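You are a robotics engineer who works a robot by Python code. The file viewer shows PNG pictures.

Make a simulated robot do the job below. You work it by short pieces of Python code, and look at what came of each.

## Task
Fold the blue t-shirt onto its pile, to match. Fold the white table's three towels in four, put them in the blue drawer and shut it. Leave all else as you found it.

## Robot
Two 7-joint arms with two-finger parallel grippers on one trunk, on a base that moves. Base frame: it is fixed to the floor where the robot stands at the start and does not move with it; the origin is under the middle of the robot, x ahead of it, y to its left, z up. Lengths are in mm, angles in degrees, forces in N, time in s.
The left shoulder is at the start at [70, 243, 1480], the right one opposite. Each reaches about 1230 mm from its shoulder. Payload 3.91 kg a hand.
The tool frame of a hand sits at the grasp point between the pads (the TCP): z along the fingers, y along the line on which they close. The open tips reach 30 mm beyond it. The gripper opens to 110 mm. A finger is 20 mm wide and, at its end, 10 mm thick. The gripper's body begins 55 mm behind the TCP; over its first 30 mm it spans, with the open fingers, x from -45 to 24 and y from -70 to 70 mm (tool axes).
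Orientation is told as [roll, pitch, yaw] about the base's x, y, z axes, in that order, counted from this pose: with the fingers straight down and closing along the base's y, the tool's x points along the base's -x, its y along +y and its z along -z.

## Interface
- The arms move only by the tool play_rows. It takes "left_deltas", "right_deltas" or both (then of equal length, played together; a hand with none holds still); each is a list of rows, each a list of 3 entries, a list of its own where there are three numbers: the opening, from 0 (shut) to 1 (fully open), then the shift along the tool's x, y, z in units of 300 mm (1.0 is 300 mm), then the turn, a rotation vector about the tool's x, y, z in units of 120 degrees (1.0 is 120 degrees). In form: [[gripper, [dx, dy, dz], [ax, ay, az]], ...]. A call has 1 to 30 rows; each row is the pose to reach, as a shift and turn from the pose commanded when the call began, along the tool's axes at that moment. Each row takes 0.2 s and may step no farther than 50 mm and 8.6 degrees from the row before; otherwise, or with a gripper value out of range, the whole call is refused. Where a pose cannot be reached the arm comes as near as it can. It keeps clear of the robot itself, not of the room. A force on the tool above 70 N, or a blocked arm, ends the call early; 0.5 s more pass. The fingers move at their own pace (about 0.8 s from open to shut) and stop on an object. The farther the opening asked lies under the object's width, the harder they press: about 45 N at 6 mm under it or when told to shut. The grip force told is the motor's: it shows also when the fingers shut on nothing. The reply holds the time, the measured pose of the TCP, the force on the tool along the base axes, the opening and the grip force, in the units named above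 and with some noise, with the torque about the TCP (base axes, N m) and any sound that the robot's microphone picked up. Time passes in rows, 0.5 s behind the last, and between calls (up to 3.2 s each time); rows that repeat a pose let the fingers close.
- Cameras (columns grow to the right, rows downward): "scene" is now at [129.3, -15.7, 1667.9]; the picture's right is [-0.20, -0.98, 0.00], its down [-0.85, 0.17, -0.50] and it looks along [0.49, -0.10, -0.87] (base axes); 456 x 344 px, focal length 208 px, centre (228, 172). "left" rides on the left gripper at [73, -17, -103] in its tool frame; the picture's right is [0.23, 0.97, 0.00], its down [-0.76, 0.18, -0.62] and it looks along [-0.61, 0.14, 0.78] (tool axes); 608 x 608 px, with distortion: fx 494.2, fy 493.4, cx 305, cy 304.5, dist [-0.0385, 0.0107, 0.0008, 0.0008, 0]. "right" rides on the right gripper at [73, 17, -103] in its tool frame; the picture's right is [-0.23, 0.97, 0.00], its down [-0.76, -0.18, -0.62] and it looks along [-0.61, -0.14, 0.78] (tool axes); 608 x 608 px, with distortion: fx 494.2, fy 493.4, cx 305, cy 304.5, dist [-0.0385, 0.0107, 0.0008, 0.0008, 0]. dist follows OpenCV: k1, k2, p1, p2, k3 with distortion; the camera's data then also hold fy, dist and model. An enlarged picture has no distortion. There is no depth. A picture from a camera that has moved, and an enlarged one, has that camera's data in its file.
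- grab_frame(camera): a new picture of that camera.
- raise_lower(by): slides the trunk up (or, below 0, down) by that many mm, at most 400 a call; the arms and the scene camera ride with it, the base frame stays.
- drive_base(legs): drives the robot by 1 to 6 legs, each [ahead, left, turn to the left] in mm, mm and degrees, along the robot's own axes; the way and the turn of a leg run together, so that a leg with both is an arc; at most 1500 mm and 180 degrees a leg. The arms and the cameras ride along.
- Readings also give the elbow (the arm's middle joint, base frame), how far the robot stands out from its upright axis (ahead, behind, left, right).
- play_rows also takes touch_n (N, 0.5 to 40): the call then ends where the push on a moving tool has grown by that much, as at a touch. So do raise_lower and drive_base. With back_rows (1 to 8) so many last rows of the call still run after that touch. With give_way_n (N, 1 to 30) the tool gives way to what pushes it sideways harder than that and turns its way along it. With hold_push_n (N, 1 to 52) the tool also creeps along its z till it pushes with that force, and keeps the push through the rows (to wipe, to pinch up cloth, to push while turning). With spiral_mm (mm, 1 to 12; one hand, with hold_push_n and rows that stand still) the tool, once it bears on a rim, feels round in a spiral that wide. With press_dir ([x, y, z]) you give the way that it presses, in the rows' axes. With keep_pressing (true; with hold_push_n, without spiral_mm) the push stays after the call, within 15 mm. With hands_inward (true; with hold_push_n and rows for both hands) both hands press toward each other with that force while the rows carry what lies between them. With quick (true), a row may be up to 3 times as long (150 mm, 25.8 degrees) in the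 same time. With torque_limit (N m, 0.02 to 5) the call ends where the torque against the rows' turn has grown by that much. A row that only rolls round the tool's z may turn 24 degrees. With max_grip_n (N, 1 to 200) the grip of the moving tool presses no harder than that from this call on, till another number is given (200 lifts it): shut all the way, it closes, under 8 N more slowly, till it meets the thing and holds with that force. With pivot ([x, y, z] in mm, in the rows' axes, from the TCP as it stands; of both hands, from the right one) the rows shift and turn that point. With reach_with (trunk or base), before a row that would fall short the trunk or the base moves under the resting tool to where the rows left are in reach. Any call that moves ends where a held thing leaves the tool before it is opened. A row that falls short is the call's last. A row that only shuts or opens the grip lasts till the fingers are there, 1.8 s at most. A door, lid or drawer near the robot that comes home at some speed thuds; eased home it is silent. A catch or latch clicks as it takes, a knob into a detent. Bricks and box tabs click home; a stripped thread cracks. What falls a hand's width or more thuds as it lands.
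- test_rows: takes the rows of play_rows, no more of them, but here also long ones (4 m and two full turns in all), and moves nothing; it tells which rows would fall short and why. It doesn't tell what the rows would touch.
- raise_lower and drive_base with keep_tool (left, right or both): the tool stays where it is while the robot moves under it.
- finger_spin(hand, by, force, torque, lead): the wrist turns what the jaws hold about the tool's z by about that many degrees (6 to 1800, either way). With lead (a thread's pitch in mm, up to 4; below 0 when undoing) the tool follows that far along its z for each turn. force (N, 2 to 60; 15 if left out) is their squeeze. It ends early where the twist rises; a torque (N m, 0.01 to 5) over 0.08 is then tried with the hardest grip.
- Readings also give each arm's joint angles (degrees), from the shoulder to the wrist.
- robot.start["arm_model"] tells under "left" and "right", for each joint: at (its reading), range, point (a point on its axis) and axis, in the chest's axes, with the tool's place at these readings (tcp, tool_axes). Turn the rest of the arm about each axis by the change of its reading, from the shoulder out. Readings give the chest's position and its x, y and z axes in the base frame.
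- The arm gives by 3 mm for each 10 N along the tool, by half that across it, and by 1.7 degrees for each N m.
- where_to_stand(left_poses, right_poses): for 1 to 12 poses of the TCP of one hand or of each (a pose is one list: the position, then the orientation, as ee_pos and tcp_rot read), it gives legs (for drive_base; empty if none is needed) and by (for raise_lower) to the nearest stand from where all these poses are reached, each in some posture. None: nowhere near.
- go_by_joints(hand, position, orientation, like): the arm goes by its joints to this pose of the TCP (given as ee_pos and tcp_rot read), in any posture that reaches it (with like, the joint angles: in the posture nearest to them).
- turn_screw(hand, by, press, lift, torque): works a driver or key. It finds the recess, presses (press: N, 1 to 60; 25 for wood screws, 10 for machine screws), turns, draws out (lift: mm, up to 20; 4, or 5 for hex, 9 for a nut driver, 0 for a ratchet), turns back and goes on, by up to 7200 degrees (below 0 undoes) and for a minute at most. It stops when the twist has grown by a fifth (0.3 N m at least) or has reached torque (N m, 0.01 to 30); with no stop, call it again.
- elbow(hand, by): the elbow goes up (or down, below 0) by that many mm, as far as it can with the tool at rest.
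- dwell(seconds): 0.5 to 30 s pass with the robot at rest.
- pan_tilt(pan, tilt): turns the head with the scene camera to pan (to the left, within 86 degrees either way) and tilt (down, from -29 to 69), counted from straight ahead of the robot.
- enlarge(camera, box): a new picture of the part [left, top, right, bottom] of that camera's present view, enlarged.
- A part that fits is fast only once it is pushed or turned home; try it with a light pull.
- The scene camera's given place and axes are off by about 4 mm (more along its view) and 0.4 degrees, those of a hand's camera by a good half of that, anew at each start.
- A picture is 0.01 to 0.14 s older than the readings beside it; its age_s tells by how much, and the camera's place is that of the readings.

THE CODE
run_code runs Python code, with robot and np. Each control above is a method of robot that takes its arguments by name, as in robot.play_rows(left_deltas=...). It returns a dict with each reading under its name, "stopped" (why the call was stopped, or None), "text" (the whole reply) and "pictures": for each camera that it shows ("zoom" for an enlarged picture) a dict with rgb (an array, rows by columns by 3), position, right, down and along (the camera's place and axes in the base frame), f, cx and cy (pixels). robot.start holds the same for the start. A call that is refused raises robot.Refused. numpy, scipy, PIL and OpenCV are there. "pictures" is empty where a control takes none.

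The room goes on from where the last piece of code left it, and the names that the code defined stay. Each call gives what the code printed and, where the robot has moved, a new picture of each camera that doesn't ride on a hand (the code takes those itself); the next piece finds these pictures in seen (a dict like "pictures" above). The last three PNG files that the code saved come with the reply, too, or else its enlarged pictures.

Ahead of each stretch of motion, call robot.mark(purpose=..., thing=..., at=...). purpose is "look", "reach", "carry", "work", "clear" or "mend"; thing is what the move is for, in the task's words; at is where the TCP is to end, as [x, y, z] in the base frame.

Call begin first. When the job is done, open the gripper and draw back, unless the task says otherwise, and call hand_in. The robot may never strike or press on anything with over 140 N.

Request:
begin()

```text
The code runs in /workdir/runs/start0.
time_s: 0.0
left_ee_pos: [862.6, 68.6, 916.5]
left_tcp_rot: [0.1, 0.1, 0.0]
left_force: [0.0, 0.0, 0.0]
left_wrist_torque: [0.0, 0.0, 0.0]
left_gripper_width: 110.0
left_grip_force: 0.0
left_joint angles: [44.6, 16.8, -53.0, 72.2, 43.0, -91.9, 39.8]
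left_elbow: [456.0, 370.0, 1121.0]
right_ee_pos: [406.3, -360.1, 911.8]
right_tcp_rot: [0.1, 0.1, 0.0]
right_force: [0.0, 0.0, 0.0]
right_wrist_torque: [0.0, 0.0, 0.0]
right_gripper_width: 110.0
right_grip_force: 0.0
right_joint angles: [-21.5, 17.0, 5.8, 129.5, 18.8, -107.5, 6.7]
right_elbow: [-85.0, -404.0, 987.0]
trunk travel left (down, up): [-925.0, 15.0]
robot x, y, heading: [-0.5, 2.5, 0.3]
stands out: [920.0, 270.0, 470.0, 480.0]
chest position: [9.5, -1.6, 1479.5]
chest axes: [[1.0, 0.0, -0.0064], [0.0, 1.0, 0.0011], [0.0064, -0.0011, 1.0]]
head pan, tilt: [-11.4, 59.5]
at 0 s; pictures: scene
```

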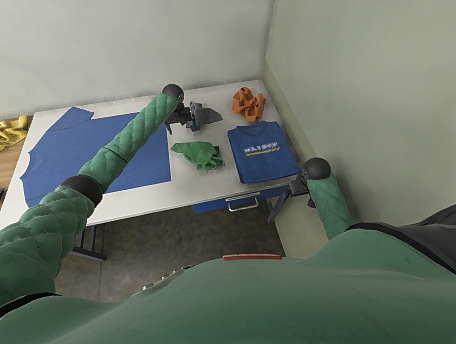

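```python
from PIL import Image
import numpy as np, cv2
print(robot.start.keys())
print(robot.start['pictures']['scene'].keys())
print({k:v for k,v in robot.start['pictures']['scene'].items() if k!='rgb'})
print(robot.start['arm_model'])
def save(p,name,scale=1):
    im=Image.fromarray(p['rgb'])
    if scale!=1: im=im.resize((int(im.width*scale),int(im.height*scale)),Image.LANCZOS)
    im.save(name)
r=robot.grab_frame(camera='left'); L0=r['pictures']['left']; save(L0,'l0.png')
r=robot.grab_frame(camera='right'); R0=r['pictures']['right']; save(R0,'r0.png')
r=robot.enlarge(camera='scene',box=[0,60,340,260]); Z0=r['pictures']['zoom']; save(Z0,'z0.png')
print(Z0['rgb'].shape,{k:v for k,v in Z0.items() if k!='rgb'})
print({k:v for k,v in L0.items() if k!='rgb'})
print(r.keys())
```

```text
dict_keys(['stopped', 'text', 'time_s', 'left_ee_pos', 'left_tcp_rot', 'left_force', 'left_wrist_torque', 'left_gripper_width', 'left_grip_force', 'left_joint angles', 'left_elbow', 'right_ee_pos', 'right_tcp_rot', 'right_force', 'right_wrist_torque', 'right_gripper_width', 'right_grip_force', 'right_joint angles', 'right_elbow', 'trunk travel left (down, up)', 'robot x, y, heading', 'stands out', 'chest position', 'chest axes', 'head pan, tilt', 'pictures', 'arm_model'])
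dict_keys(['position', 'right', 'down', 'along', 'f', 'cx', 'cy', 'age_s', 'rgb'])
{'position': array([ 129.3,  -15.7, 1667.9]), 'right': array([-1.982e-01, -9.802e-01,  2.000e-04]), 'down': array([-0.8481,  0.1714, -0.5014]), 'along': array([ 0.4914, -0.0995, -0.8652]), 'f': 207.5, 'cx': 228.0, 'cy': 172.0, 'age_s': 0.049}
{'left': {'at': [44.61, 16.77, -53.03, 72.18, 43.05, -91.89, 39.82], 'range': [[-66.0, 170.0], [-23.0, 147.0], [-147.0, 147.0], [2.0, 144.0], [-164.0, 164.0], [-115.0, 115.0], [-172.0, 172.0]], 'point': [[60.5, 157.5, 1.0], [60.5, 244.1, 0.9], [170.3, 290.8, -109.1], [448.3, 371.4, -355.9], [588.1, 288.0, -376.0], [848.5, 70.8, -361.4], [849.2, 70.7, -416.4]], 'axis': [[0.0, -1.0, 0.0011], [0.7074, 0.0008, 0.7068], [-0.6767, -0.2878, 0.6776], [-0.4426, -0.5765, -0.6868], [-0.7673, 0.6399, -0.0428], [-0.6403, -0.7681, -0.0067], [-0.0118, 0.0011, 0.9999]], 'slides': [False, False, False, False, False, False, False], 'tcp': [850.8, 70.6, -551.4], 'tool_axes': [[-0.9999, -0.0002, -0.0118], [-0.0002, 1.0, -0.0011], [0.0118, -0.0011, -0.9999]]}, 'right': {'at': [-21.49, 17.01, 5.76, 129.47, 18.81, -107.47, 6.72], 'range': [[-66.0, 170.0], [-23.0, 147.0], [-147.0, 147.0], [2.0, 144.0], [-164.0, 164.0], [-115.0, 115.0], [-172.0, 172.0]], 'point': [[60.5, -154.3, 1.3], [60.5, -240.9, 1.4], [4.6, -288.5, -143.3], [-91.0, -403.2, -493.1], [72.0, -395.9, -476.8], [392.3, -357.9, -371.1], [393.0, -357.9, -426.1]], 'axis': [[0.0, -1.0, 0.0011], [-0.9328, 0.0004, 0.3604], [-0.3446, -0.2935, -0.8917], [0.0113, -0.9511, 0.3087], [0.9437, 0.1122, 0.3113], [0.1173, -0.9931, 0.0025], [0.0119, -0.0011, -0.9999]], 'slides': [False, False, False, False, False, False, False], 'tcp': [394.6, -358.1, -561.1], 'tool_axes': [[-0.9999, -0.0003, -0.0119], [-0.0003, 1.0, -0.0011],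 [0.0119, -0.0011, -0.9999]]}}
(344, 456, 3) {'position': array([ 129.3,  -15.7, 1667.9]), 'right': array([-1.982e-01, -9.802e-01,  2.000e-04]), 'down': array([-0.8481,  0.1714, -0.5014]), 'along': array([ 0.4914, -0.0995, -0.8652]), 'f': 278.3, 'cx': 305.8, 'cy': 188.1, 'age_s': 0.049}
{'position': array([ 789.7,   51.6, 1020.3]), 'right': array([-0.2279,  0.9737,  0.0011]), 'down': array([0.7616, 0.1775, 0.6234]), 'along': array([ 0.6068,  0.1428, -0.782 ]), 'f': 494.2, 'cx': 305.0, 'cy': 304.5, 'fy': 493.4, 'dist': array([-0.0385,  0.0107,  0.0008,  0.0008,  0.    ]), 'model': 'radial', 'age_s': 0.021}
dict_keys(['stopped', 'text', '1.34 times; it has an f, cx and cy of its own', 'pictures'])
at 0 s; pictures: l0.png, r0.png, z0.png
```

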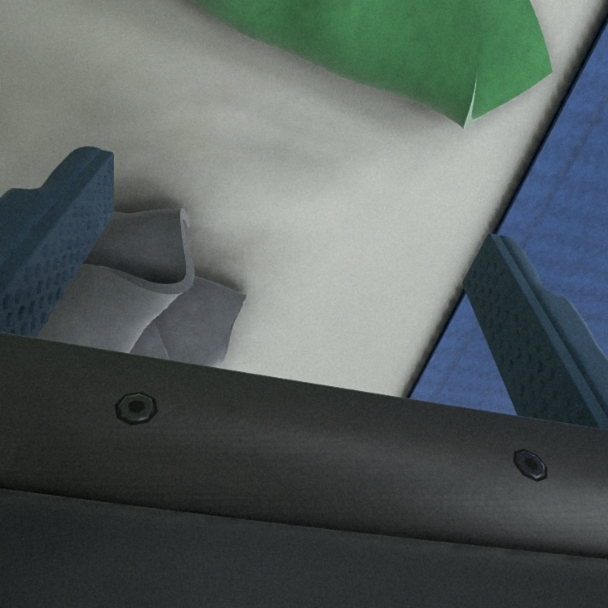

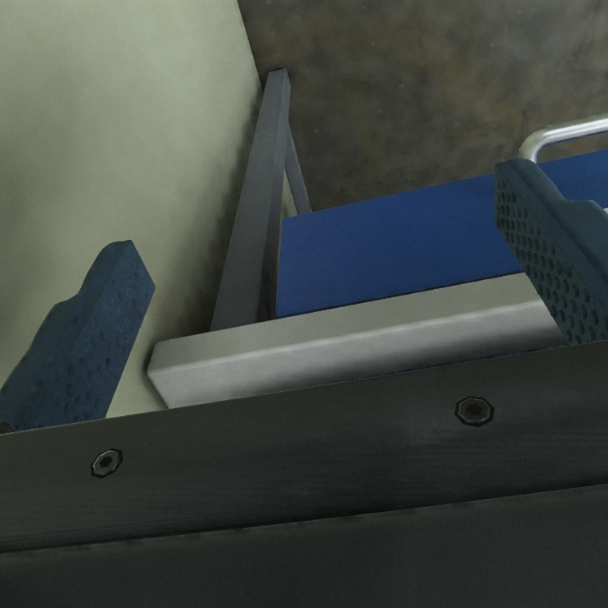

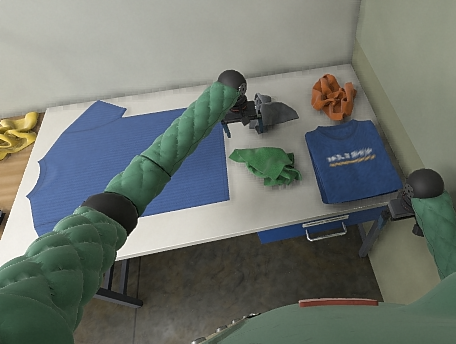

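```python
def zoom(box,name,cam='scene',scale=2):
    r=robot.enlarge(camera=cam,box=box); Z=r['pictures']['zoom']; save(Z,name,scale); return Z
Zp=zoom([215,110,315,195],'z1.png')
Zt=zoom([155,80,275,180],'z2.png')
Zs=zoom([0,90,180,230],'z3.png')
```

```text
at 0 s; pictures: z1.png, z2.png, z3.png
```

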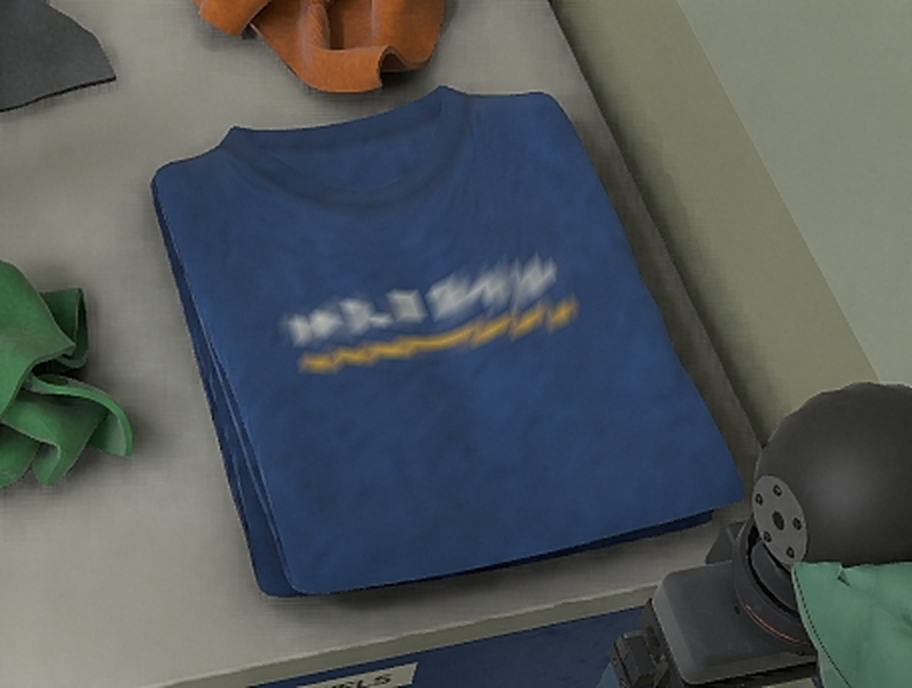

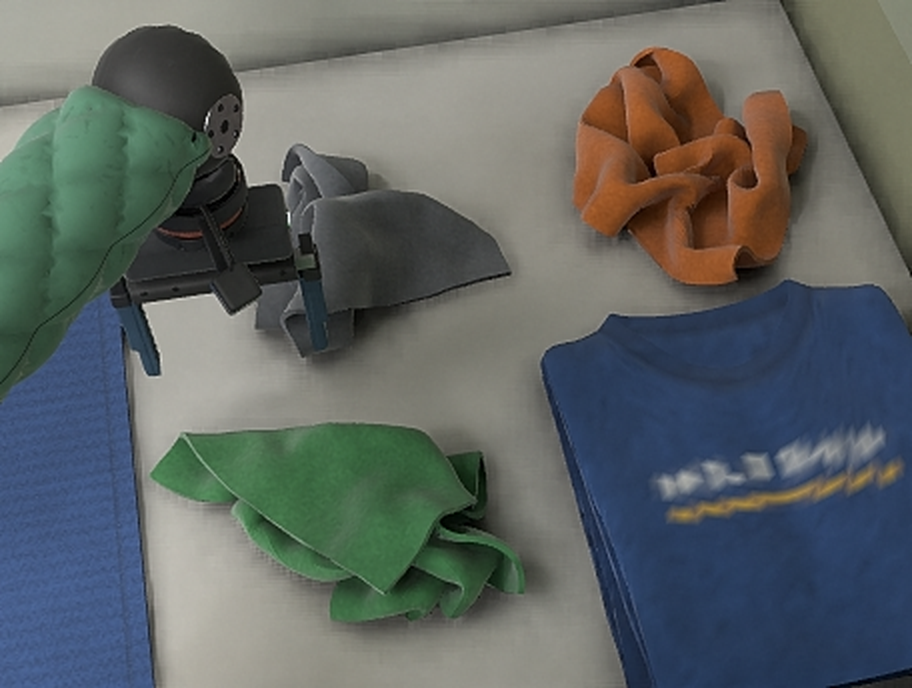

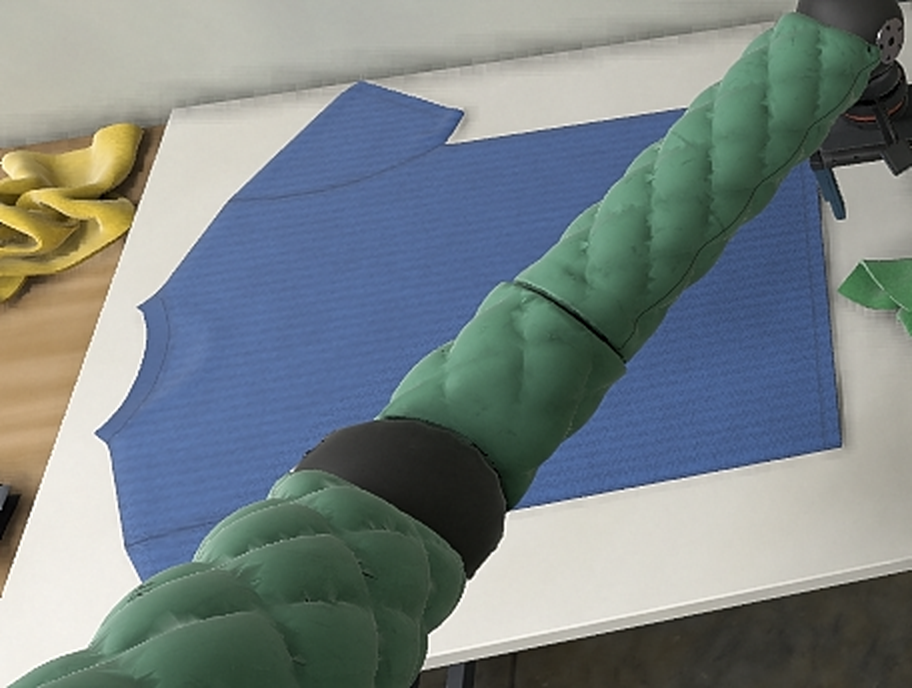

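```python
from scipy.spatial.transform import Rotation as Rot
def ray(p,u,v):
    if 'dist' in p and p.get('dist') is not None:
        K=np.array([[p['f'],0,p['cx']],[0,p.get('fy',p['f']),p['cy']],[0,0,1]])
        x,y=cv2.undistortPoints(np.array([[[u,v]]],float),K,np.array(p['dist']))[0,0]
    else:
        x=(u-p['cx'])/p['f']; y=(v-p['cy'])/p['f']
    d=np.array(p['along'])+x*np.array(p['right'])+y*np.array(p['down'])
    return np.array(p['position'],float),d/np.linalg.norm(d)
def onz(p,u,v,z):
    o,d=ray(p,u,v); return o+d*(z-o[2])/d[2]
def tri(*obs):
    A=np.zeros((3,3));b=np.zeros(3);rs=[]
    for p,u,v in obs:
        o,d=ray(p,u,v);M=np.eye(3)-np.outer(d,d);A+=M;b+=M@o;rs.append((o,M))
    X=np.linalg.solve(A,b)
    return X.round(1),[round(float(np.linalg.norm(M@(X-o))),1) for o,M in rs]
def proj(p,X):
    X=np.atleast_2d(np.array(X,float))-p['position']
    x=X@p['right'];y=X@p['down'];z=X@p['along']
    x=x/z;y=y/z
    if p.get('dist') is not None:
        k1,k2,p1,p2,k3=p['dist'];r2=x*x+y*y;s=1+k1*r2+k2*r2*r2+k3*r2**3
        x,y=x*s+2*p1*x*y+p2*(r2+2*x*x),y*s+p1*(r2+2*y*y)+2*p2*x*y
    return np.c_[p['cx']+p['f']*x,p['cy']+p.get('fy',p['f'])*y]
print(tri((L0,466,127),(Zt,183/2,434/2)))
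print(tri((L0,551,71),(Zt,151/2,474/2)))
print(tri((L0,245,294),(Zt,256/2,329/2)))
print(tri((R0,149,371),(Zp,790/2,540/2)))
robot.mark(purpose='look',thing='blue t-shirt',at=[862.6,68.6,916.5])
r=robot.pan_tilt(pan=35,tilt=50)
print(r['text'])
S1=r['pictures']['scene'] if r['pictures'] else robot.grab_frame(camera='scene')['pictures']['scene']
save(S1,'s1.png',2)
```

```text
(array([837.5, 124.1, 820. ]), [6.6, 6.6])
(array([811. , 150.8, 812.4]), [6.2, 6.2])
(array([1029.5,   61.6,  710.5]), [2.1, 2.1])
(array([ 515.6, -473.4,  814.5]), [4.4, 4.4])
time_s: 1.5
left_ee_pos: [862.6, 68.9, 916.6]
left_tcp_rot: [0.1, 0.1, 0.0]
left_force: [0.3, 0.3, -0.1]
left_wrist_torque: [-0.05, 0.04, 0.0]
left_gripper_width: 110.0
left_grip_force: 0.0
left_joint angles: [44.6, 16.8, -53.0, 72.2, 43.1, -92.0, 39.8]
left_elbow: [456.0, 370.0, 1121.0]
right_ee_pos: [406.7, -360.3, 912.0]
right_tcp_rot: [0.1, 0.1, 0.0]
right_force: [0.6, 0.1, 0.0]
right_wrist_torque: [-0.01, 0.08, 0.0]
right_gripper_width: 110.0
right_grip_force: 0.0
right_joint angles: [-21.4, 17.0, 5.8, 129.4, 18.9, -107.6, 6.7]
right_elbow: [-84.0, -404.0, 986.0]
trunk travel left (down, up): [-925.0, 15.0]
robot x, y, heading: [-0.5, 2.5, 0.3]
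stands out: [920.0, 270.0, 470.0, 480.0]
chest position: [9.5, -1.6, 1479.5]
chest axes: [[1.0, 0.0, -0.0064], [0.0, 1.0, 0.0011], [0.0064, -0.0011, 1.0]]
head pan, tilt: [34.9, 50.1]
at 2 s; pictures: scene, s1.png
```

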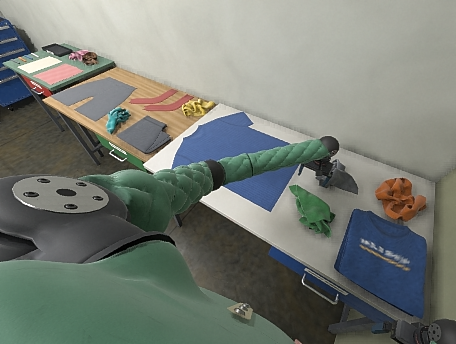

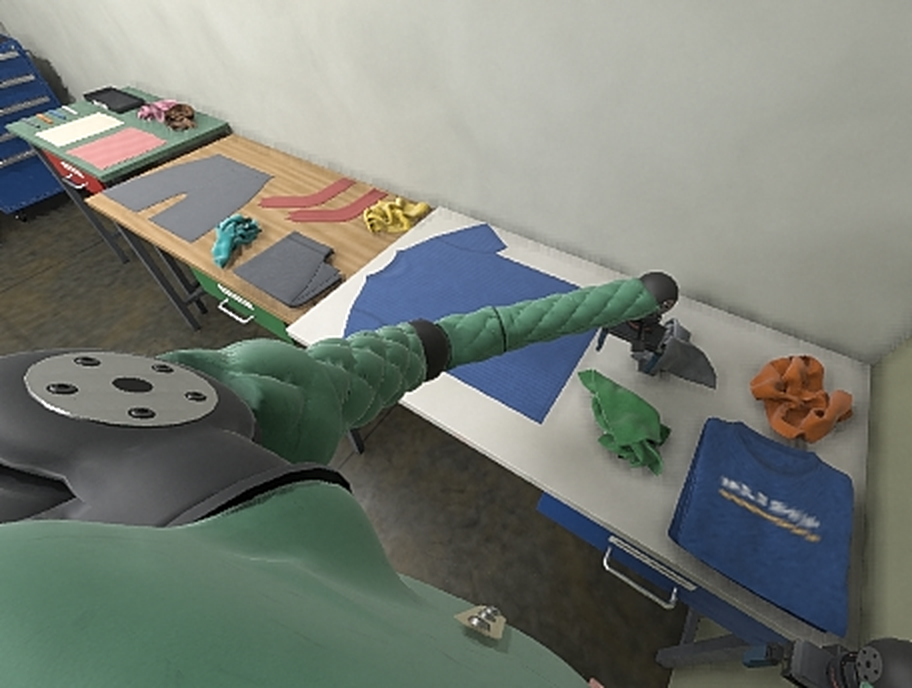

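```python
def plan(p,z,xr=(400,1400),yr=(-600,1200),s=0.5,grid=100,name=None,pts=None):
    # top view: x up, y left
    W=int((yr[1]-yr[0])*s);H=int((xr[1]-xr[0])*s)
    jj,ii=np.meshgrid(np.arange(W),np.arange(H))
    X=np.c_[(xr[1]-(ii.ravel()+.5)/s),(yr[1]-(jj.ravel()+.5)/s),np.full(W*H,z)]
    uv=proj(p,X).astype(np.float32)
    bad=((X-p['position'])@p['along'])<20
    uv[bad]=-10
    im=cv2.remap(np.ascontiguousarray(p['rgb']),uv[:,0].reshape(H,W),uv[:,1].reshape(H,W),cv2.INTER_CUBIC)
    return annotate(im,xr,yr,s,grid,name,pts)
def annotate(im,xr,yr,s,grid=100,name=None,pts=None):
    H,W=im.shape[:2]
    raw=im.copy()
    if grid:
        ov=im.copy()
        for x in range(int(np.ceil(xr[0]/grid))*grid,int(xr[1])+1,grid):
            i=int((xr[1]-x)*s);cv2.line(ov,(0,i),(W,i),(255,255,0),1)
        for y in range(int(np.ceil(yr[0]/grid))*grid,int(yr[1])+1,grid):
            j=int((yr[1]-y)*s);cv2.line(ov,(j,0),(j,H),(255,255,0),1)
        im=cv2.addWeighted(ov,.3,im,.7,0)
        for x in range(int(np.ceil(xr[0]/grid))*grid,int(xr[1])+1,grid):
            i=int((xr[1]-x)*s);cv2.putText(im,str(x),(2,i-2),0,.4,(255,0,0),1)
        for y in range(int(np.ceil(yr[0]/grid))*grid,int(yr[1])+1,grid):
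            j=int((yr[1]-y)*s);cv2.putText(im,str(y),(j+2,H-4),0,.4,(255,0,0),1)
    if pts is not None:
        for q in pts: cv2.circle(im,(int((yr[1]-q[1])*s),int((xr[1]-q[0])*s)),3,(255,0,255),-1)
    if name: Image.fromarray(im).save(name)
    return raw
S0=robot.start['pictures']['scene']
plan(Z0,800,xr=(300,1400),yr=(-600,1300),s=.6,name='p0.png')
Za=zoom([130,90,330,230],'z1.png')
Zb=zoom([240,190,400,330],'z2.png')
```

```text
at 2 s; pictures: p0.png, z1.png, z2.png
```

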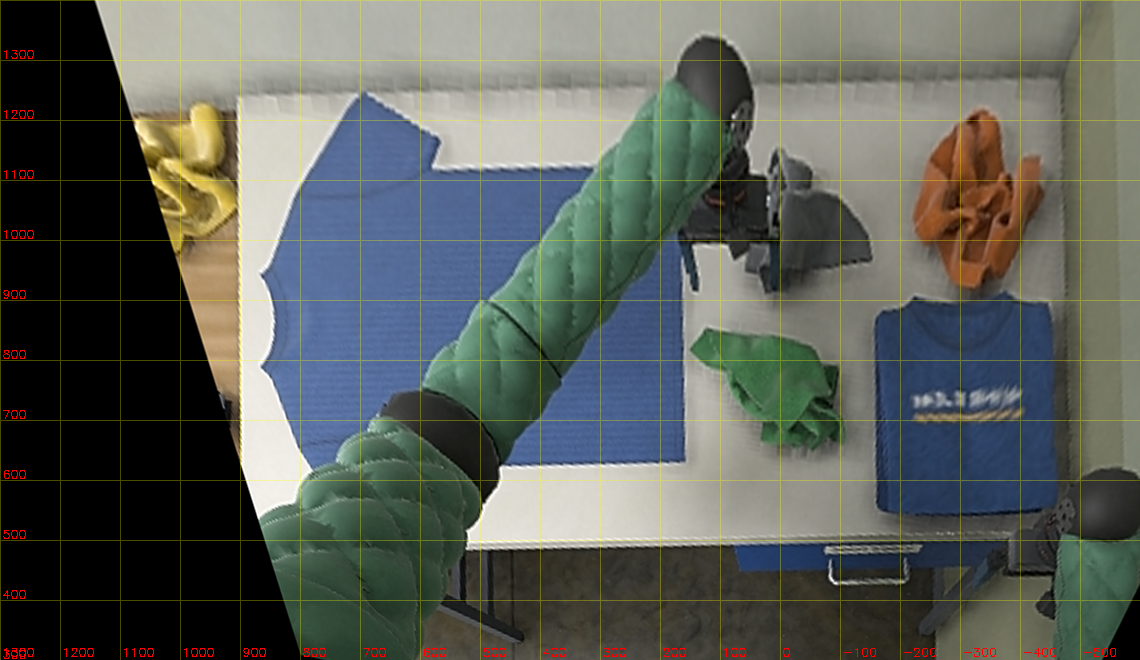

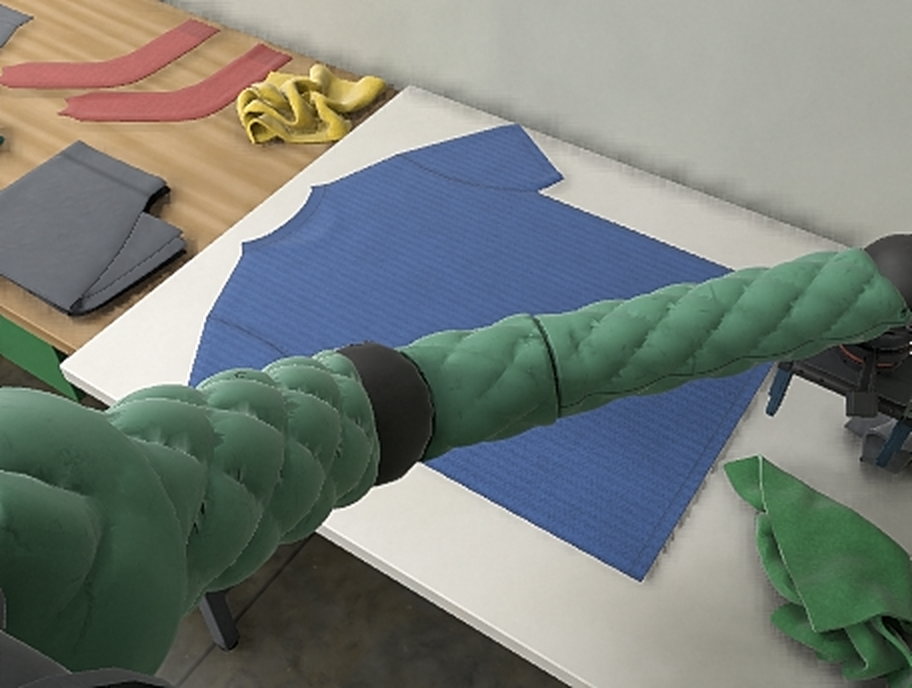

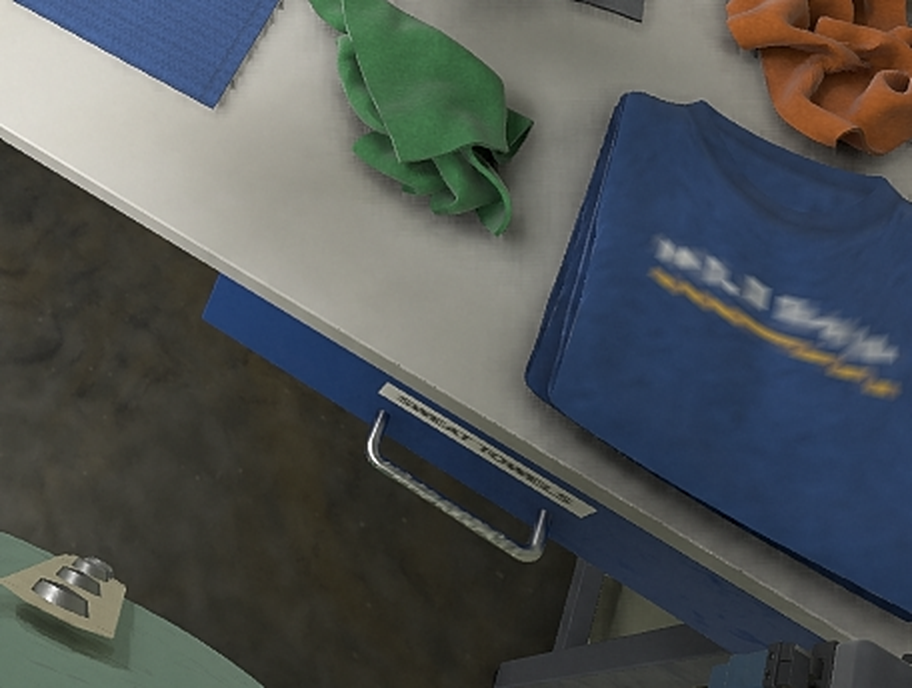

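```python
print('right wall floor', onz(R0,238,0,0), onz(R0,260,78,0), onz(S0,283,248,0),onz(S0,277,225,0))
for (u,v) in [(271,5),(266,50),(263,75)]:
    o,d=ray(S0,u,v)
    print([ (o+d*(y-o[1])/d[1]).round() for y in (-500,-520,-540)])
# handle
print('handle', tri((R0,522,150),(Zb,530/2,558/2)), tri((R0,283,219),(Zb,780/2,660/2)))
print('table corner', tri((R0,149,371),(S1,842/2,650/2)))
# shirt hem line: left cam vs scene cam
for z in (780,790,800,810,820,830):
    a=onz(L0,606,12,z);b=onz(L0,412,397,z);c=onz(Zs,841/2,446/2,z);d=onz(Zs,822/2,200/2,z)
    e=onz(Za,642/2,580/2,z)
    print(z,a.round(),b.round(),c.round(),d.round(),e.round(), onz(R0,168,405,z).round(), onz(R0,556,343,z).round())
print(robot.where_to_stand(left_poses=[[1190,670,835,0,-20,0],[560,670,835,0,0,0]],right_poses=[[1100,190,835,0,-20,0],[640,190,835,0,0,0]]))
```

```text
right wall floor [ 417.6157657  -483.97818438    0.        ] [ 553.65317824 -482.59324522    0.        ] [ 333.23386178 -487.2799548     0.        ] [ 512.13132192 -497.97282686    0.        ]
[array([1375., -500., 1160.]), array([1426., -520., 1140.]), array([1477., -540., 1119.])]
[array([1346., -500.,  941.]), array([1396., -520.,  911.]), array([1446., -540.,  880.])]
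[array([1329., -500.,  782.]), array([1378., -520.,  746.]), array([1428., -540.,  709.])]
handle (array([ 474.2, -233.4,  707.2]), [4.6, 4.6]) (array([ 496.1, -397.3,  721.8]), [9.9, 9.9])
table corner (array([ 556.2, -496.3,  768. ]), [11.7, 11.7])
780 [790. 184. 780.] [1043.  192.  780.] [640. 161. 780.] [962. 162. 780.] [648. 159. 780.] [ 583. -503.  780.] [ 583. -233.  780.]
790 [790. 179. 790.] [1032.  186.  790.] [634. 159. 790.] [953. 160. 790.] [643. 158. 790.] [ 573. -496.  790.] [ 573. -237.  790.]
800 [790. 173. 800.] [1022.  180.  800.] [629. 157. 800.] [944. 158. 800.] [637. 157. 800.] [ 562. -490.  800.] [ 562. -242.  800.]
810 [790. 168. 810.] [1011.  174.  810.] [623. 155. 810.] [934. 156. 810.] [631. 156. 810.] [ 551. -483.  810.] [ 551. -247.  810.]
820 [790. 162. 820.] [1001.  168.  820.] [617. 153. 820.] [925. 154. 820.] [625. 154. 820.] [ 541. -476.  820.] [ 541. -251.  820.]
830 [790. 157. 830.] [990. 163. 830.] [611. 151. 830.] [916. 152. 830.] [619. 153. 830.] [ 530. -469.  830.] [ 530. -256.  830.]
{'stopped': None, 'text': 'legs: [[375.0, 150.0, 0.0]]\nby: -100.0', 'legs': [[375.0, 150.0, 0.0]], 'by': -100.0, 'pictures': {}}
at 2 s; pictures: scene
```

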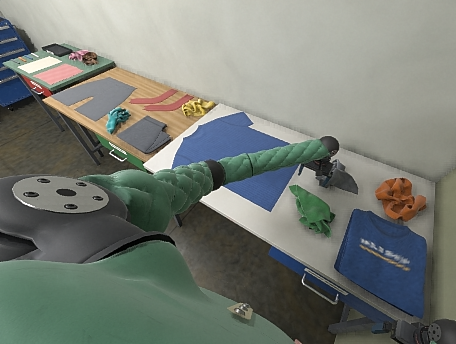

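```python
from scipy.optimize import least_squares
for z in (810,820,830,840,850,860):
    print(z,onz(R0,149,371,z).round(),onz(R0,540,303,z).round(),'| scene',onz(Zp,640/2,590/2,z).round(),onz(Zp,160/2,686/2,z).round(), onz(Zb,700/2,548/2,z).round())
AM=robot.start['arm_model']
R0m=np.array([[-1,0,0],[0,1,0],[0,0,-1.]])  # columns = tool axes at rpy 0
def RPY(r,p,y): return Rot.from_euler('xyz',[r,p,y],degrees=True).as_matrix()@R0m
def toRPY(R): return Rot.from_matrix(R@R0m.T).as_euler('xyz',degrees=True)
def fk(h,q):
    m=AM[h];R=np.eye(3);t=np.zeros(3);pts=[]
    for i in range(7):
        a=np.array(m['axis'][i]);p=np.array(m['point'][i])
        pts.append(R@p+t)
        Ri=Rot.from_rotvec(a/np.linalg.norm(a)*np.radians(q[i]-m['at'][i])).as_matrix()
        t=R@(p-Ri@p)+t;R=R@Ri
    return R@np.array(m['tcp'])+t,R@np.array(m['tool_axes']).T,np.array(pts)
def ik(h,P,R,chest,q0=None):
    m=AM[h];q0=np.array(m['at'] if q0 is None else q0,float);rg=np.array(m['range'])
    def f(q):
        p,Rr,_=fk(h,q)
        return np.r_[p+chest-P,300*Rot.from_matrix(Rr@R.T).as_rotvec(),0.01*(q-q0)]
    s=least_squares(f,np.clip(q0,rg[:,0]+3.1,rg[:,1]-3.1),bounds=(rg[:,0]+3,rg[:,1]-3))
    return s.x,np.linalg.norm(s.fun[:6]),fk(h,s.x)[2]+chest
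for bx in (100,150,200):
  for dz in (0,-150,-300):
    ch=np.array([bx+9.5,420,1479.5+dz])
    out=[]
    for pitch in (0,-20):
        q,e,pts=ik('left',np.array([1150,640,870.]),RPY(0,pitch,0),ch);out.append((round(e),q[3].round(),pts[3].round()))
    print(bx,dz,out)
```

```text
810 [ 520. -481.  810.] [ 519. -258.  810.] | scene [ 504. -374.  810.] [500. -93. 810.] [ 510. -303.  810.]
820 [ 511. -475.  820.] [ 510. -262.  820.] | scene [ 500. -370.  820.] [496. -92. 820.] [ 506. -299.  820.]
830 [ 502. -468.  830.] [ 501. -266.  830.] | scene [ 496. -366.  830.] [492. -91. 830.] [ 501. -295.  830.]
840 [ 492. -461.  840.] [ 492. -270.  840.] | scene [ 491. -362.  840.] [487. -90. 840.] [ 497. -291.  840.]
850 [ 483. -454.  850.] [ 483. -274.  850.] | scene [ 487. -358.  850.] [483. -89. 850.] [ 493. -287.  850.]
860 [ 474. -448.  860.] [ 474. -278.  860.] | scene [ 483. -353.  860.] [479. -88. 860.] [ 488. -283.  860.]
100 0 [(21, np.float64(8.0), array([ 668.,  652., 1265.])), (0, np.float64(36.0), array([ 617.,  752., 1186.]))]
100 -150 [(0, np.float64(34.0), array([ 663.,  740., 1118.])), (0, np.float64(55.0), array([ 616.,  815., 1062.]))]
100 -300 [(0, np.float64(46.0), array([ 672.,  779., 1010.])), (0, np.float64(63.0), array([634., 838., 961.]))]
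150 0 [(0, np.float64(32.0), array([ 679.,  734., 1200.])), (0, np.float64(52.0), array([ 625.,  810., 1151.]))]
150 -150 [(0, np.float64(52.0), array([ 676.,  802., 1072.])), (0, np.float64(67.0), array([ 633.,  855., 1036.]))]
150 -300 [(0, np.float64(60.0), array([694., 826., 972.])), (0, np.float64(74.0), array([656., 873., 936.]))]
200 0 [(0, np.float64(50.0), array([ 685.,  798., 1159.])), (0, np.float64(64.0), array([ 638.,  851., 1129.]))]
200 -150 [(0, np.float64(64.0), array([ 693.,  844., 1044.])), (0, np.float64(77.0), array([ 651.,  888., 1017.]))]
200 -300 [(0, np.float64(71.0), array([716., 861., 944.])), (0, np.float64(83.0), array([679., 902., 916.]))]
at 2 s; pictures: none, as the robot has not moved
```

```python
from scipy.interpolate import PchipInterpolator, CubicSpline
from scipy.spatial.transform import Slerp
ST={}
def upd(r):
    for k,v in r.items():
        if k not in('pictures','text'): ST[k]=v
    return r
upd(r if 'left_ee_pos' in r else robot.start)
GR={'left':1.0,'right':1.0}
def cur(h): return np.array(ST[h+'_ee_pos'],float),RPY(*ST[h+'_tcp_rot'])
def show(r=None):
    if r is not None and r.get('stopped'): print('STOPPED:',r['stopped'])
    for h in('left','right'):
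        print(h,ST[h+'_ee_pos'],ST[h+'_tcp_rot'],'F',ST[h+'_force'],'w',ST[h+'_gripper_width'],'g',ST[h+'_grip_force'],'elb',ST[h+'_elbow'],'q',ST[h+'_joint angles'])
    if r is not None:
        for l in r['text'].split('\n'):
            if not any(l.startswith(x) for x in('left_','right_','trunk t','chest','head pan','stands','time_s')): print('  >',l)
def K(p,rpy=None,g=None):
    R=None if rpy is None else (RPY(*rpy) if np.ndim(rpy)==1 else np.array(rpy))
    return (None if p is None else np.array(p,float),R,g)
def build(keys,step=42,astep=7.5,ease=True,smooth=True,n=None):
    # keys: {hand:[K,...]} of equal length; returns {hand:[(P,R,g)]} rows
    D={};nk=None
    for h,ks in keys.items():
        P,R=cur(h);g=GR[h];Ps=[P];Rs=[R];gs=[g]
        for p,Rr,gg in ks:
            Ps.append(Ps[-1] if p is None else p);Rs.append(Rs[-1] if Rr is None else Rr);gs.append(gs[-1] if gg is None else gg)
        D[h]=(np.array(Ps),Rot.from_matrix(np.array(Rs)),np.array(gs));nk=len(Ps)
    seg=np.full(nk-1,1e-2)
    for h,(Ps,Rs,gs) in D.items():
        seg=np.maximum(seg,np.linalg.norm(np.diff(Ps,axis=0),axis=1)/step)
        seg=np.maximum(seg,np.degrees((Rs[:-1].inv()*Rs[1:]).magnitude())/astep)
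    t=np.r_[0,np.cumsum(seg)];u=np.linspace(0,t[-1],600);u[-1]=t[-1]
    F={};c=np.full(len(u)-1,1e-6)
    for h,(Ps,Rs,gs) in D.items():
        fp=PchipInterpolator(t,Ps) if smooth else (lambda x,Ps=Ps:np.array([np.interp(x,t,Ps[:,i]) for i in range(3)]).T)
        fr=Slerp(t,Rs);F[h]=(fp,fr,gs)
        c=np.maximum(c,np.linalg.norm(np.diff(fp(u),axis=0),axis=1)/step)
        rr=fr(u);c=np.maximum(c,np.degrees((rr[:-1].inv()*rr[1:]).magnitude())/astep)
    C=np.r_[0,np.cumsum(c)]
    N=max(1,int(np.ceil(C[-1]+(1.0 if ease and C[-1]>1.5 else 0)))) if n is None else n
    w=np.ones(N)
    if ease and N>=3: w[0]=w[-1]=.5
    uu=np.clip(np.interp(np.cumsum(w)/w.sum()*C[-1],C,u),0,t[-1])
    return {h:[(fp(uu)[i],fr(uu[i]).as_matrix(),float(np.interp(uu[i],t,gs))) for i in range(N)] for h,(fp,fr,gs) in F.items()}
def torows(h,poses):
    P0,Rc=cur(h)
    return [[float(np.clip(g,0,1)),(Rc.T@(P-P0)/300).tolist(),(np.degrees(Rot.from_matrix(Rc.T@R).as_rotvec())/120).tolist()] for P,R,g in poses]
def play(tr,**kw):
    N=len(next(iter(tr.values())));r=None
    nc=int(np.ceil(N/30));sz=int(np.ceil(N/nc))
    for a in range(0,N,sz):
        args={h+'_deltas':torows(h,p[a:a+sz]) for h,p in tr.items()}
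        r=upd(robot.play_rows(**args,**kw))
        for h,p in tr.items(): GR[h]=p[a:a+sz][-1][2]
        if r['stopped']: break
    return r
def test(tr):
    N=len(next(iter(tr.values())));idx=np.unique(np.linspace(0,N-1,min(N,30)).round().astype(int))
    r=robot.test_rows(**{h+'_deltas':torows(h,[p[i] for i in idx]) for h,p in tr.items()});print(N,'rows:',r['text']);return r
def move(left=None,right=None,step=42,astep=7.5,ease=True,smooth=True,dry=False,hold=0,**kw):
    keys={h:k for h,k in(('left',left),('right',right)) if k is not None}
    tr=build(keys,step,astep,ease,smooth)
    for h in tr: tr[h]+= [tr[h][-1]]*hold
    if dry: return test(tr)
    r=play(tr,**kw);show(r);return r
def cam(c,name=None,scale=1):
    p=robot.grab_frame(camera=c)['pictures'][c]
    if name: save(p,name,scale)
    return p
robot.mark(purpose='reach',thing='blue t-shirt',at=[950,720,1020])
move(left=[K([855,85,975],(0,0,0)),K([800,320,1020],(0,-10,0),.45)],right=[K([420,-340,960],(0,0,0)),K([520,-230,1010],(0,-10,0),.45)])
r=upd(robot.drive_base(legs=[[150,410,0]]));show(r)
r=upd(robot.pan_tilt(pan=0,tilt=58))
S2=cam('scene','s2.png',2)
```

```text
left [797.7, 321.6, 1020.7] [-0.2, -10.3, -0.1] F [0.5, 0.2, -0.2] w 49.7 g 0.1 elb [338.0, 590.0, 1162.0] q [36.3, 42.6, -42.7, 97.8, 48.1, -89.7, 35.8]
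right [518.0, -227.9, 1011.7] [0.0, -9.9, -0.2] F [0.1, 0.2, 0.0] w 49.7 g 0.2 elb [67.0, -374.0, 955.0] q [-4.3, 14.7, -10.0, 131.8, 12.6, -114.1, 19.0]
  > left joints allow a turn about the tool's z of: [220.0, -190.0]
  > right joints allow a turn about the tool's z of: [180.0, -240.0]
  > robot x, y, heading: [-0.5, 2.5, 0.3]
left [944.5, 750.7, 1020.0] [-0.3, -10.2, 0.2] F [0.3, -0.2, -0.2] w 49.7 g 0.0 elb [482.0, 1016.0, 1163.0] q [36.4, 42.6, -42.6, 97.6, 48.1, -89.7, 35.7]
right [666.6, 200.1, 1011.5] [-0.1, -9.8, 0.1] F [-0.1, 0.4, -0.2] w 49.7 g 0.1 elb [216.0, 51.0, 955.0] q [-4.2, 14.7, -10.1, 131.8, 12.6, -114.2, 19.1]
  > robot x, y, heading: [145.7, 422.7, 0.3]
at 9 s; pictures: scene, s2.png
```

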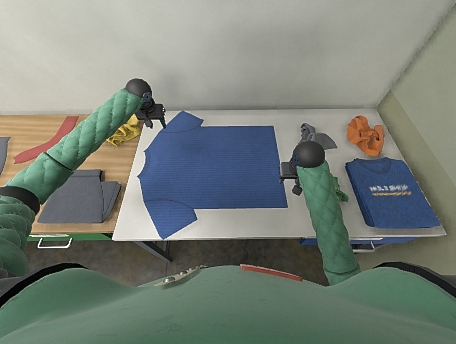

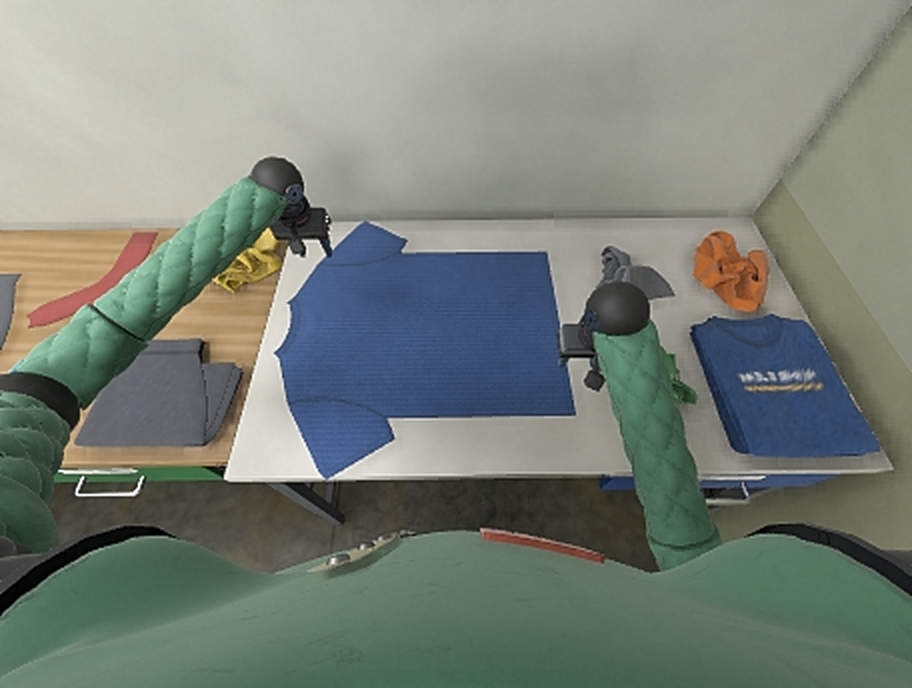

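```python
Zs2=zoom([120,100,310,250],'z1.png')
Zp2=zoom([335,145,455,240],'z2.png')
plan(Zs2,840,xr=(430,1280),yr=(50,950),s=1,name='p0.png');
```

```text
at 9 s; pictures: z1.png, z2.png, p0.png
```

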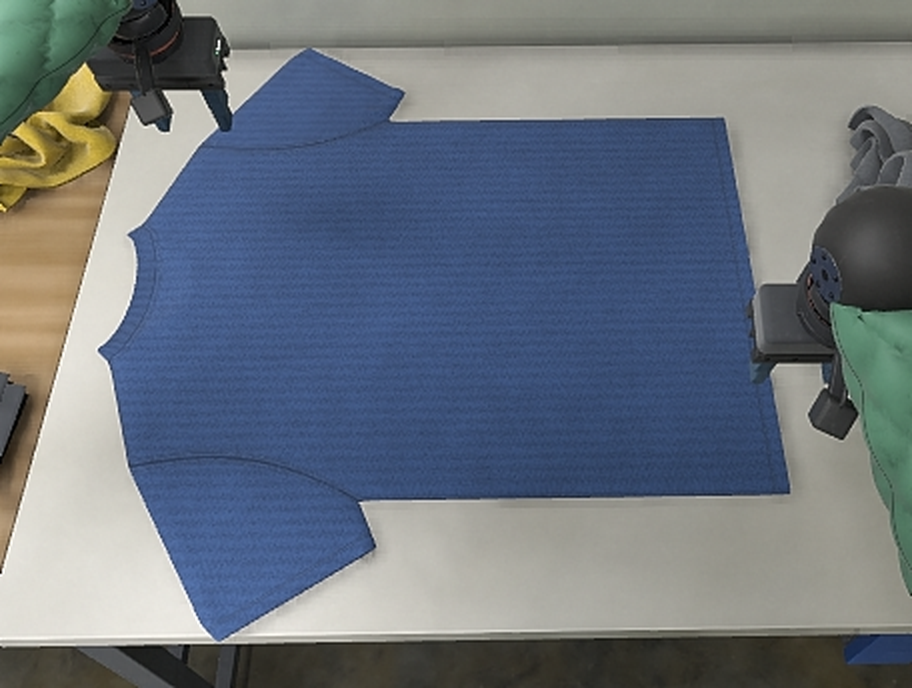

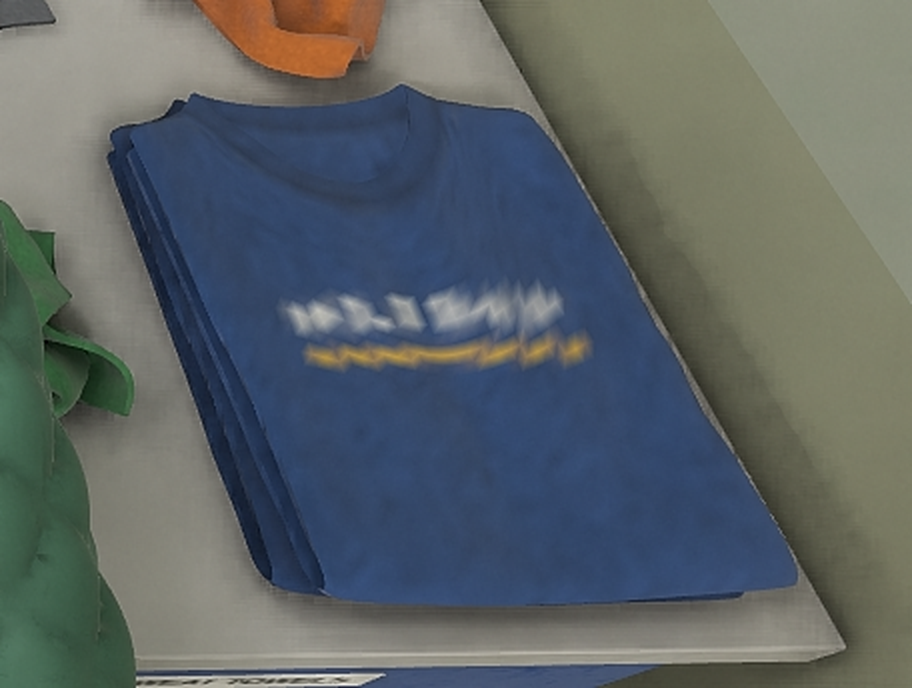

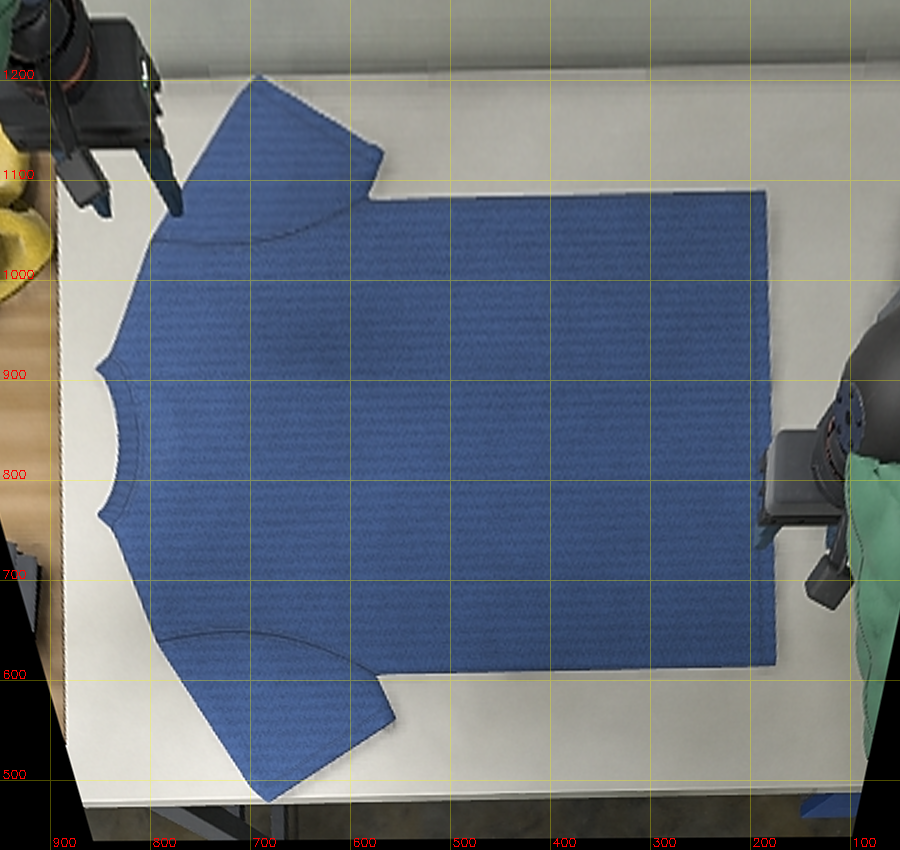

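```python
def T2(*obs): return tri(*[(p,u/2,v/2) for p,u,v in obs])
print('shirt hem near',T2((Zs,841,446),(Zs2,790,493)))
print('sleeve tip',T2((Zs,360,81),(Zs2,310,48)))
print('underarm',T2((Zs,445,144),(Zs2,391,121)))
print('neck',T2((Zs,138,306),(Zs2,128,234)),T2((Zs,95,433),(Zs2,98,350)))
print('pile collar L',T2((Zp,233,127),(Zp2,192,94)),'R',T2((Zp,443,86),(Zp2,404,85)))
print('pile far L',T2((Zp,157,172),(Zp2,131,133)),'far R',T2((Zp,550,95),(Zp2,530,113)))
print('pile near L',T2((Zp,297,591),(Zp2,327,595)),'near R',T2((Zp,745,498),(Zp2,796,583)))
print('pile bottom near L',T2((Zp,262,594),(Zp2,272,582)))
plan(Zp2,885,xr=(450,950),yr=(-520,-50),s=1.6,grid=50,name='p0.png');
plan(Zp,885,xr=(450,950),yr=(-520,-50),s=1.6,grid=50,name='p1.png');
```

```text
shirt hem near (array([634. , 158.7, 790.9]), [0.1, 0.1])
sleeve tip (array([1264.1,  706.2,  784.2]), [0.7, 0.7])
underarm (array([1128.4,  587.5,  788.8]), [0.5, 0.5])
neck (array([956. , 882.8, 781.1]), [0.6, 0.6]) (array([797.2, 879.4, 783.9]), [0.6, 0.6])
pile collar L (array([ 895.4, -223.7,  809.8]), [0.8, 0.8]) R (array([ 902.1, -373.4,  811.9]), [1.2, 1.2])
pile far L (array([ 854.4, -162.7,  822.7]), [0.1, 0.1]) far R (array([ 867.8, -436.2,  826.3]), [1.9, 1.9])
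pile near L (array([ 536.6, -179. ,  823.5]), [0.4, 0.4]) near R (array([ 544.5, -449.4,  823.6]), [0.9, 0.9])
pile bottom near L (array([ 549. , -162.8,  804.3]), [1.3, 1.3])
at 9 s; pictures: p0.png, p1.png
```

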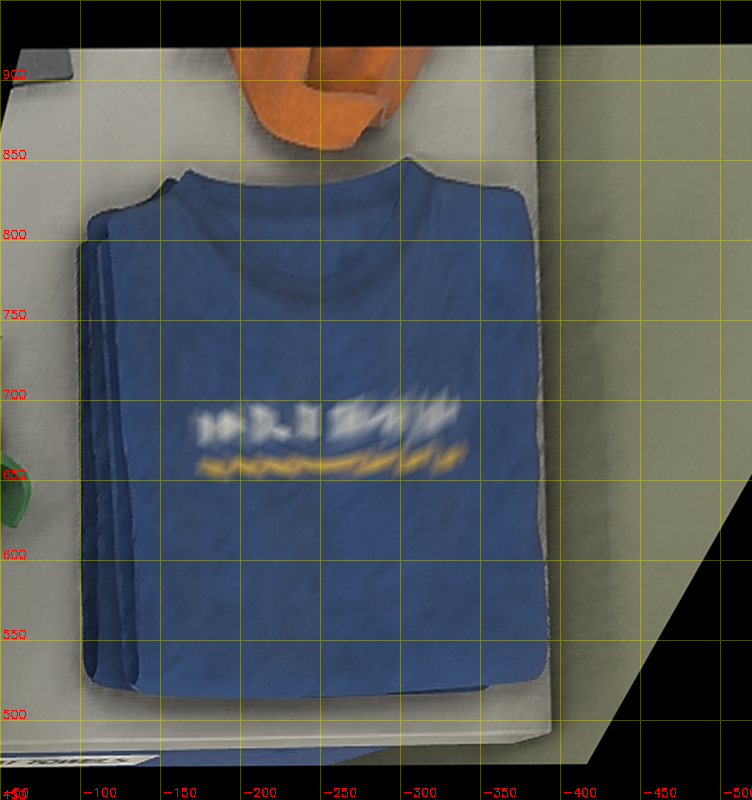

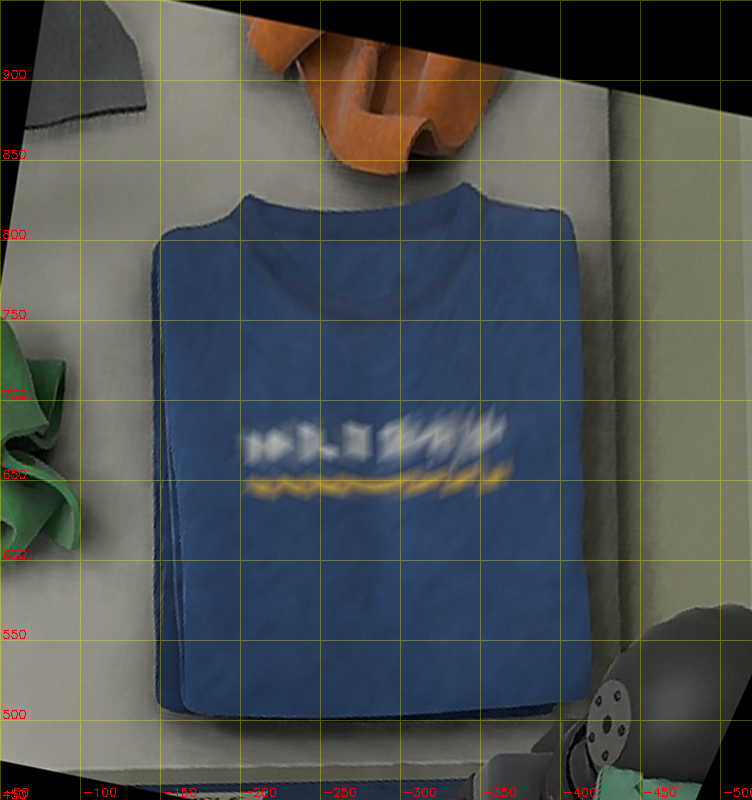

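```python
L1=cam('left','l0.png');R1=cam('right','r0.png')
```

```text
at 9 s; pictures: l0.png, r0.png
```

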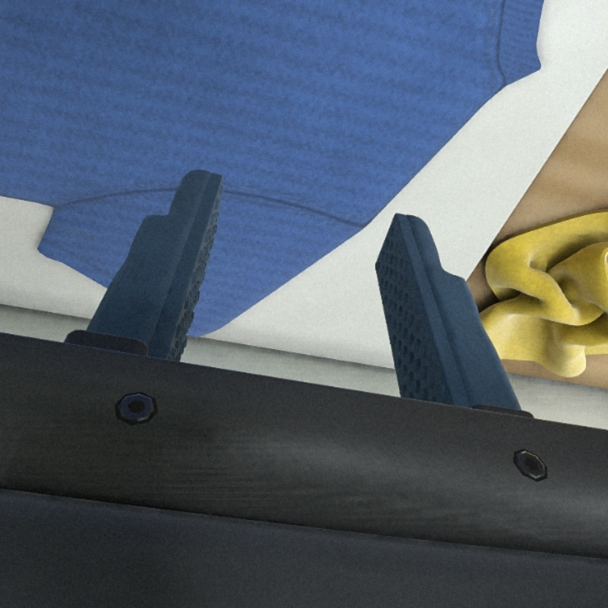

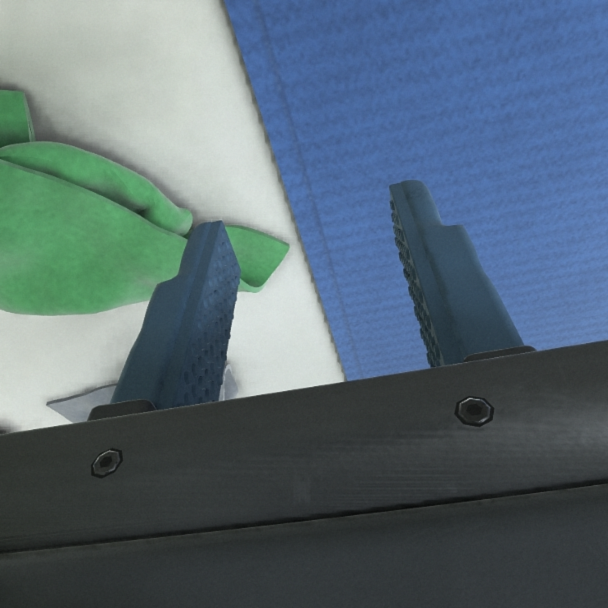

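```python
print(tri((L1,54,207),(Zs2,391/2,121/2)),tri((L1,38,249),(Zs2,405/2,92/2)),tri((L1,541,68),(Zs2,128/2,234/2)),tri((L1,366,227),(Zs2,200/2,147/2)))
for z in (790,810,830,850): print(z,onz(R1,221,0,z).round(),onz(R1,344,380,z).round(),onz(Zs2,790/2,493/2,z).round(),onz(Zs2,724/2,118/2,z).round())
```

```text
(array([1120.8,  584.4,  808.4]), [7.6, 7.6]) (array([1159.7,  569.6,  819. ]), [7.6, 7.6]) (array([949.2, 884.6, 791.8]), [6.4, 6.4]) (array([1163.1,  854.4,  706.2]), [3.8, 3.8])
790 [655. 162. 790.] [1056.  165.  790.] [634. 158. 790.] [1136.  168.  790.]
810 [650. 166. 810.] [1025.  168.  810.] [626. 165. 810.] [1116.  174.  810.]
830 [645. 169. 830.] [994. 172. 830.] [618. 171. 830.] [1097.  180.  830.]
850 [640. 173. 850.] [963. 175. 850.] [610. 177. 850.] [1078.  186.  850.]
at 9 s; pictures: none, as the robot has not moved
```

```python
robot.mark(purpose='reach',thing='blue t-shirt',at=[1165,655,840])
move(left=[K([1080,690,975]),K([1140,660,905],(0,-10,0),.4)],right=[K([940,205,985]),K([1065,205,905],(0,-10,0),.4)])
L2=cam('left','l0.png');R2=cam('right','r0.png')
```

```text
left [1139.7, 660.0, 905.1] [-0.2, -9.9, 0.2] F [0.0, -0.2, -0.2] w 43.7 g 0.1 elb [625.0, 823.0, 1162.0] q [49.4, 19.4, -47.7, 55.1, 41.1, -76.5, 22.9]
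right [1065.1, 204.9, 905.1] [-0.2, -10.0, 0.1] F [-0.1, 0.1, -0.3] w 43.6 g 0.0 elb [531.0, 117.0, 1043.0] q [31.7, 8.0, -14.2, 71.7, 12.1, -90.5, 10.9]
  > left joints allow a turn about the tool's z of: [200.0, -180.0]
  > right joints allow a turn about the tool's z of: [130.0, -210.0]
  > robot x, y, heading: [145.7, 422.6, 0.3]
at 13 s; pictures: scene, l0.png, r0.png
```

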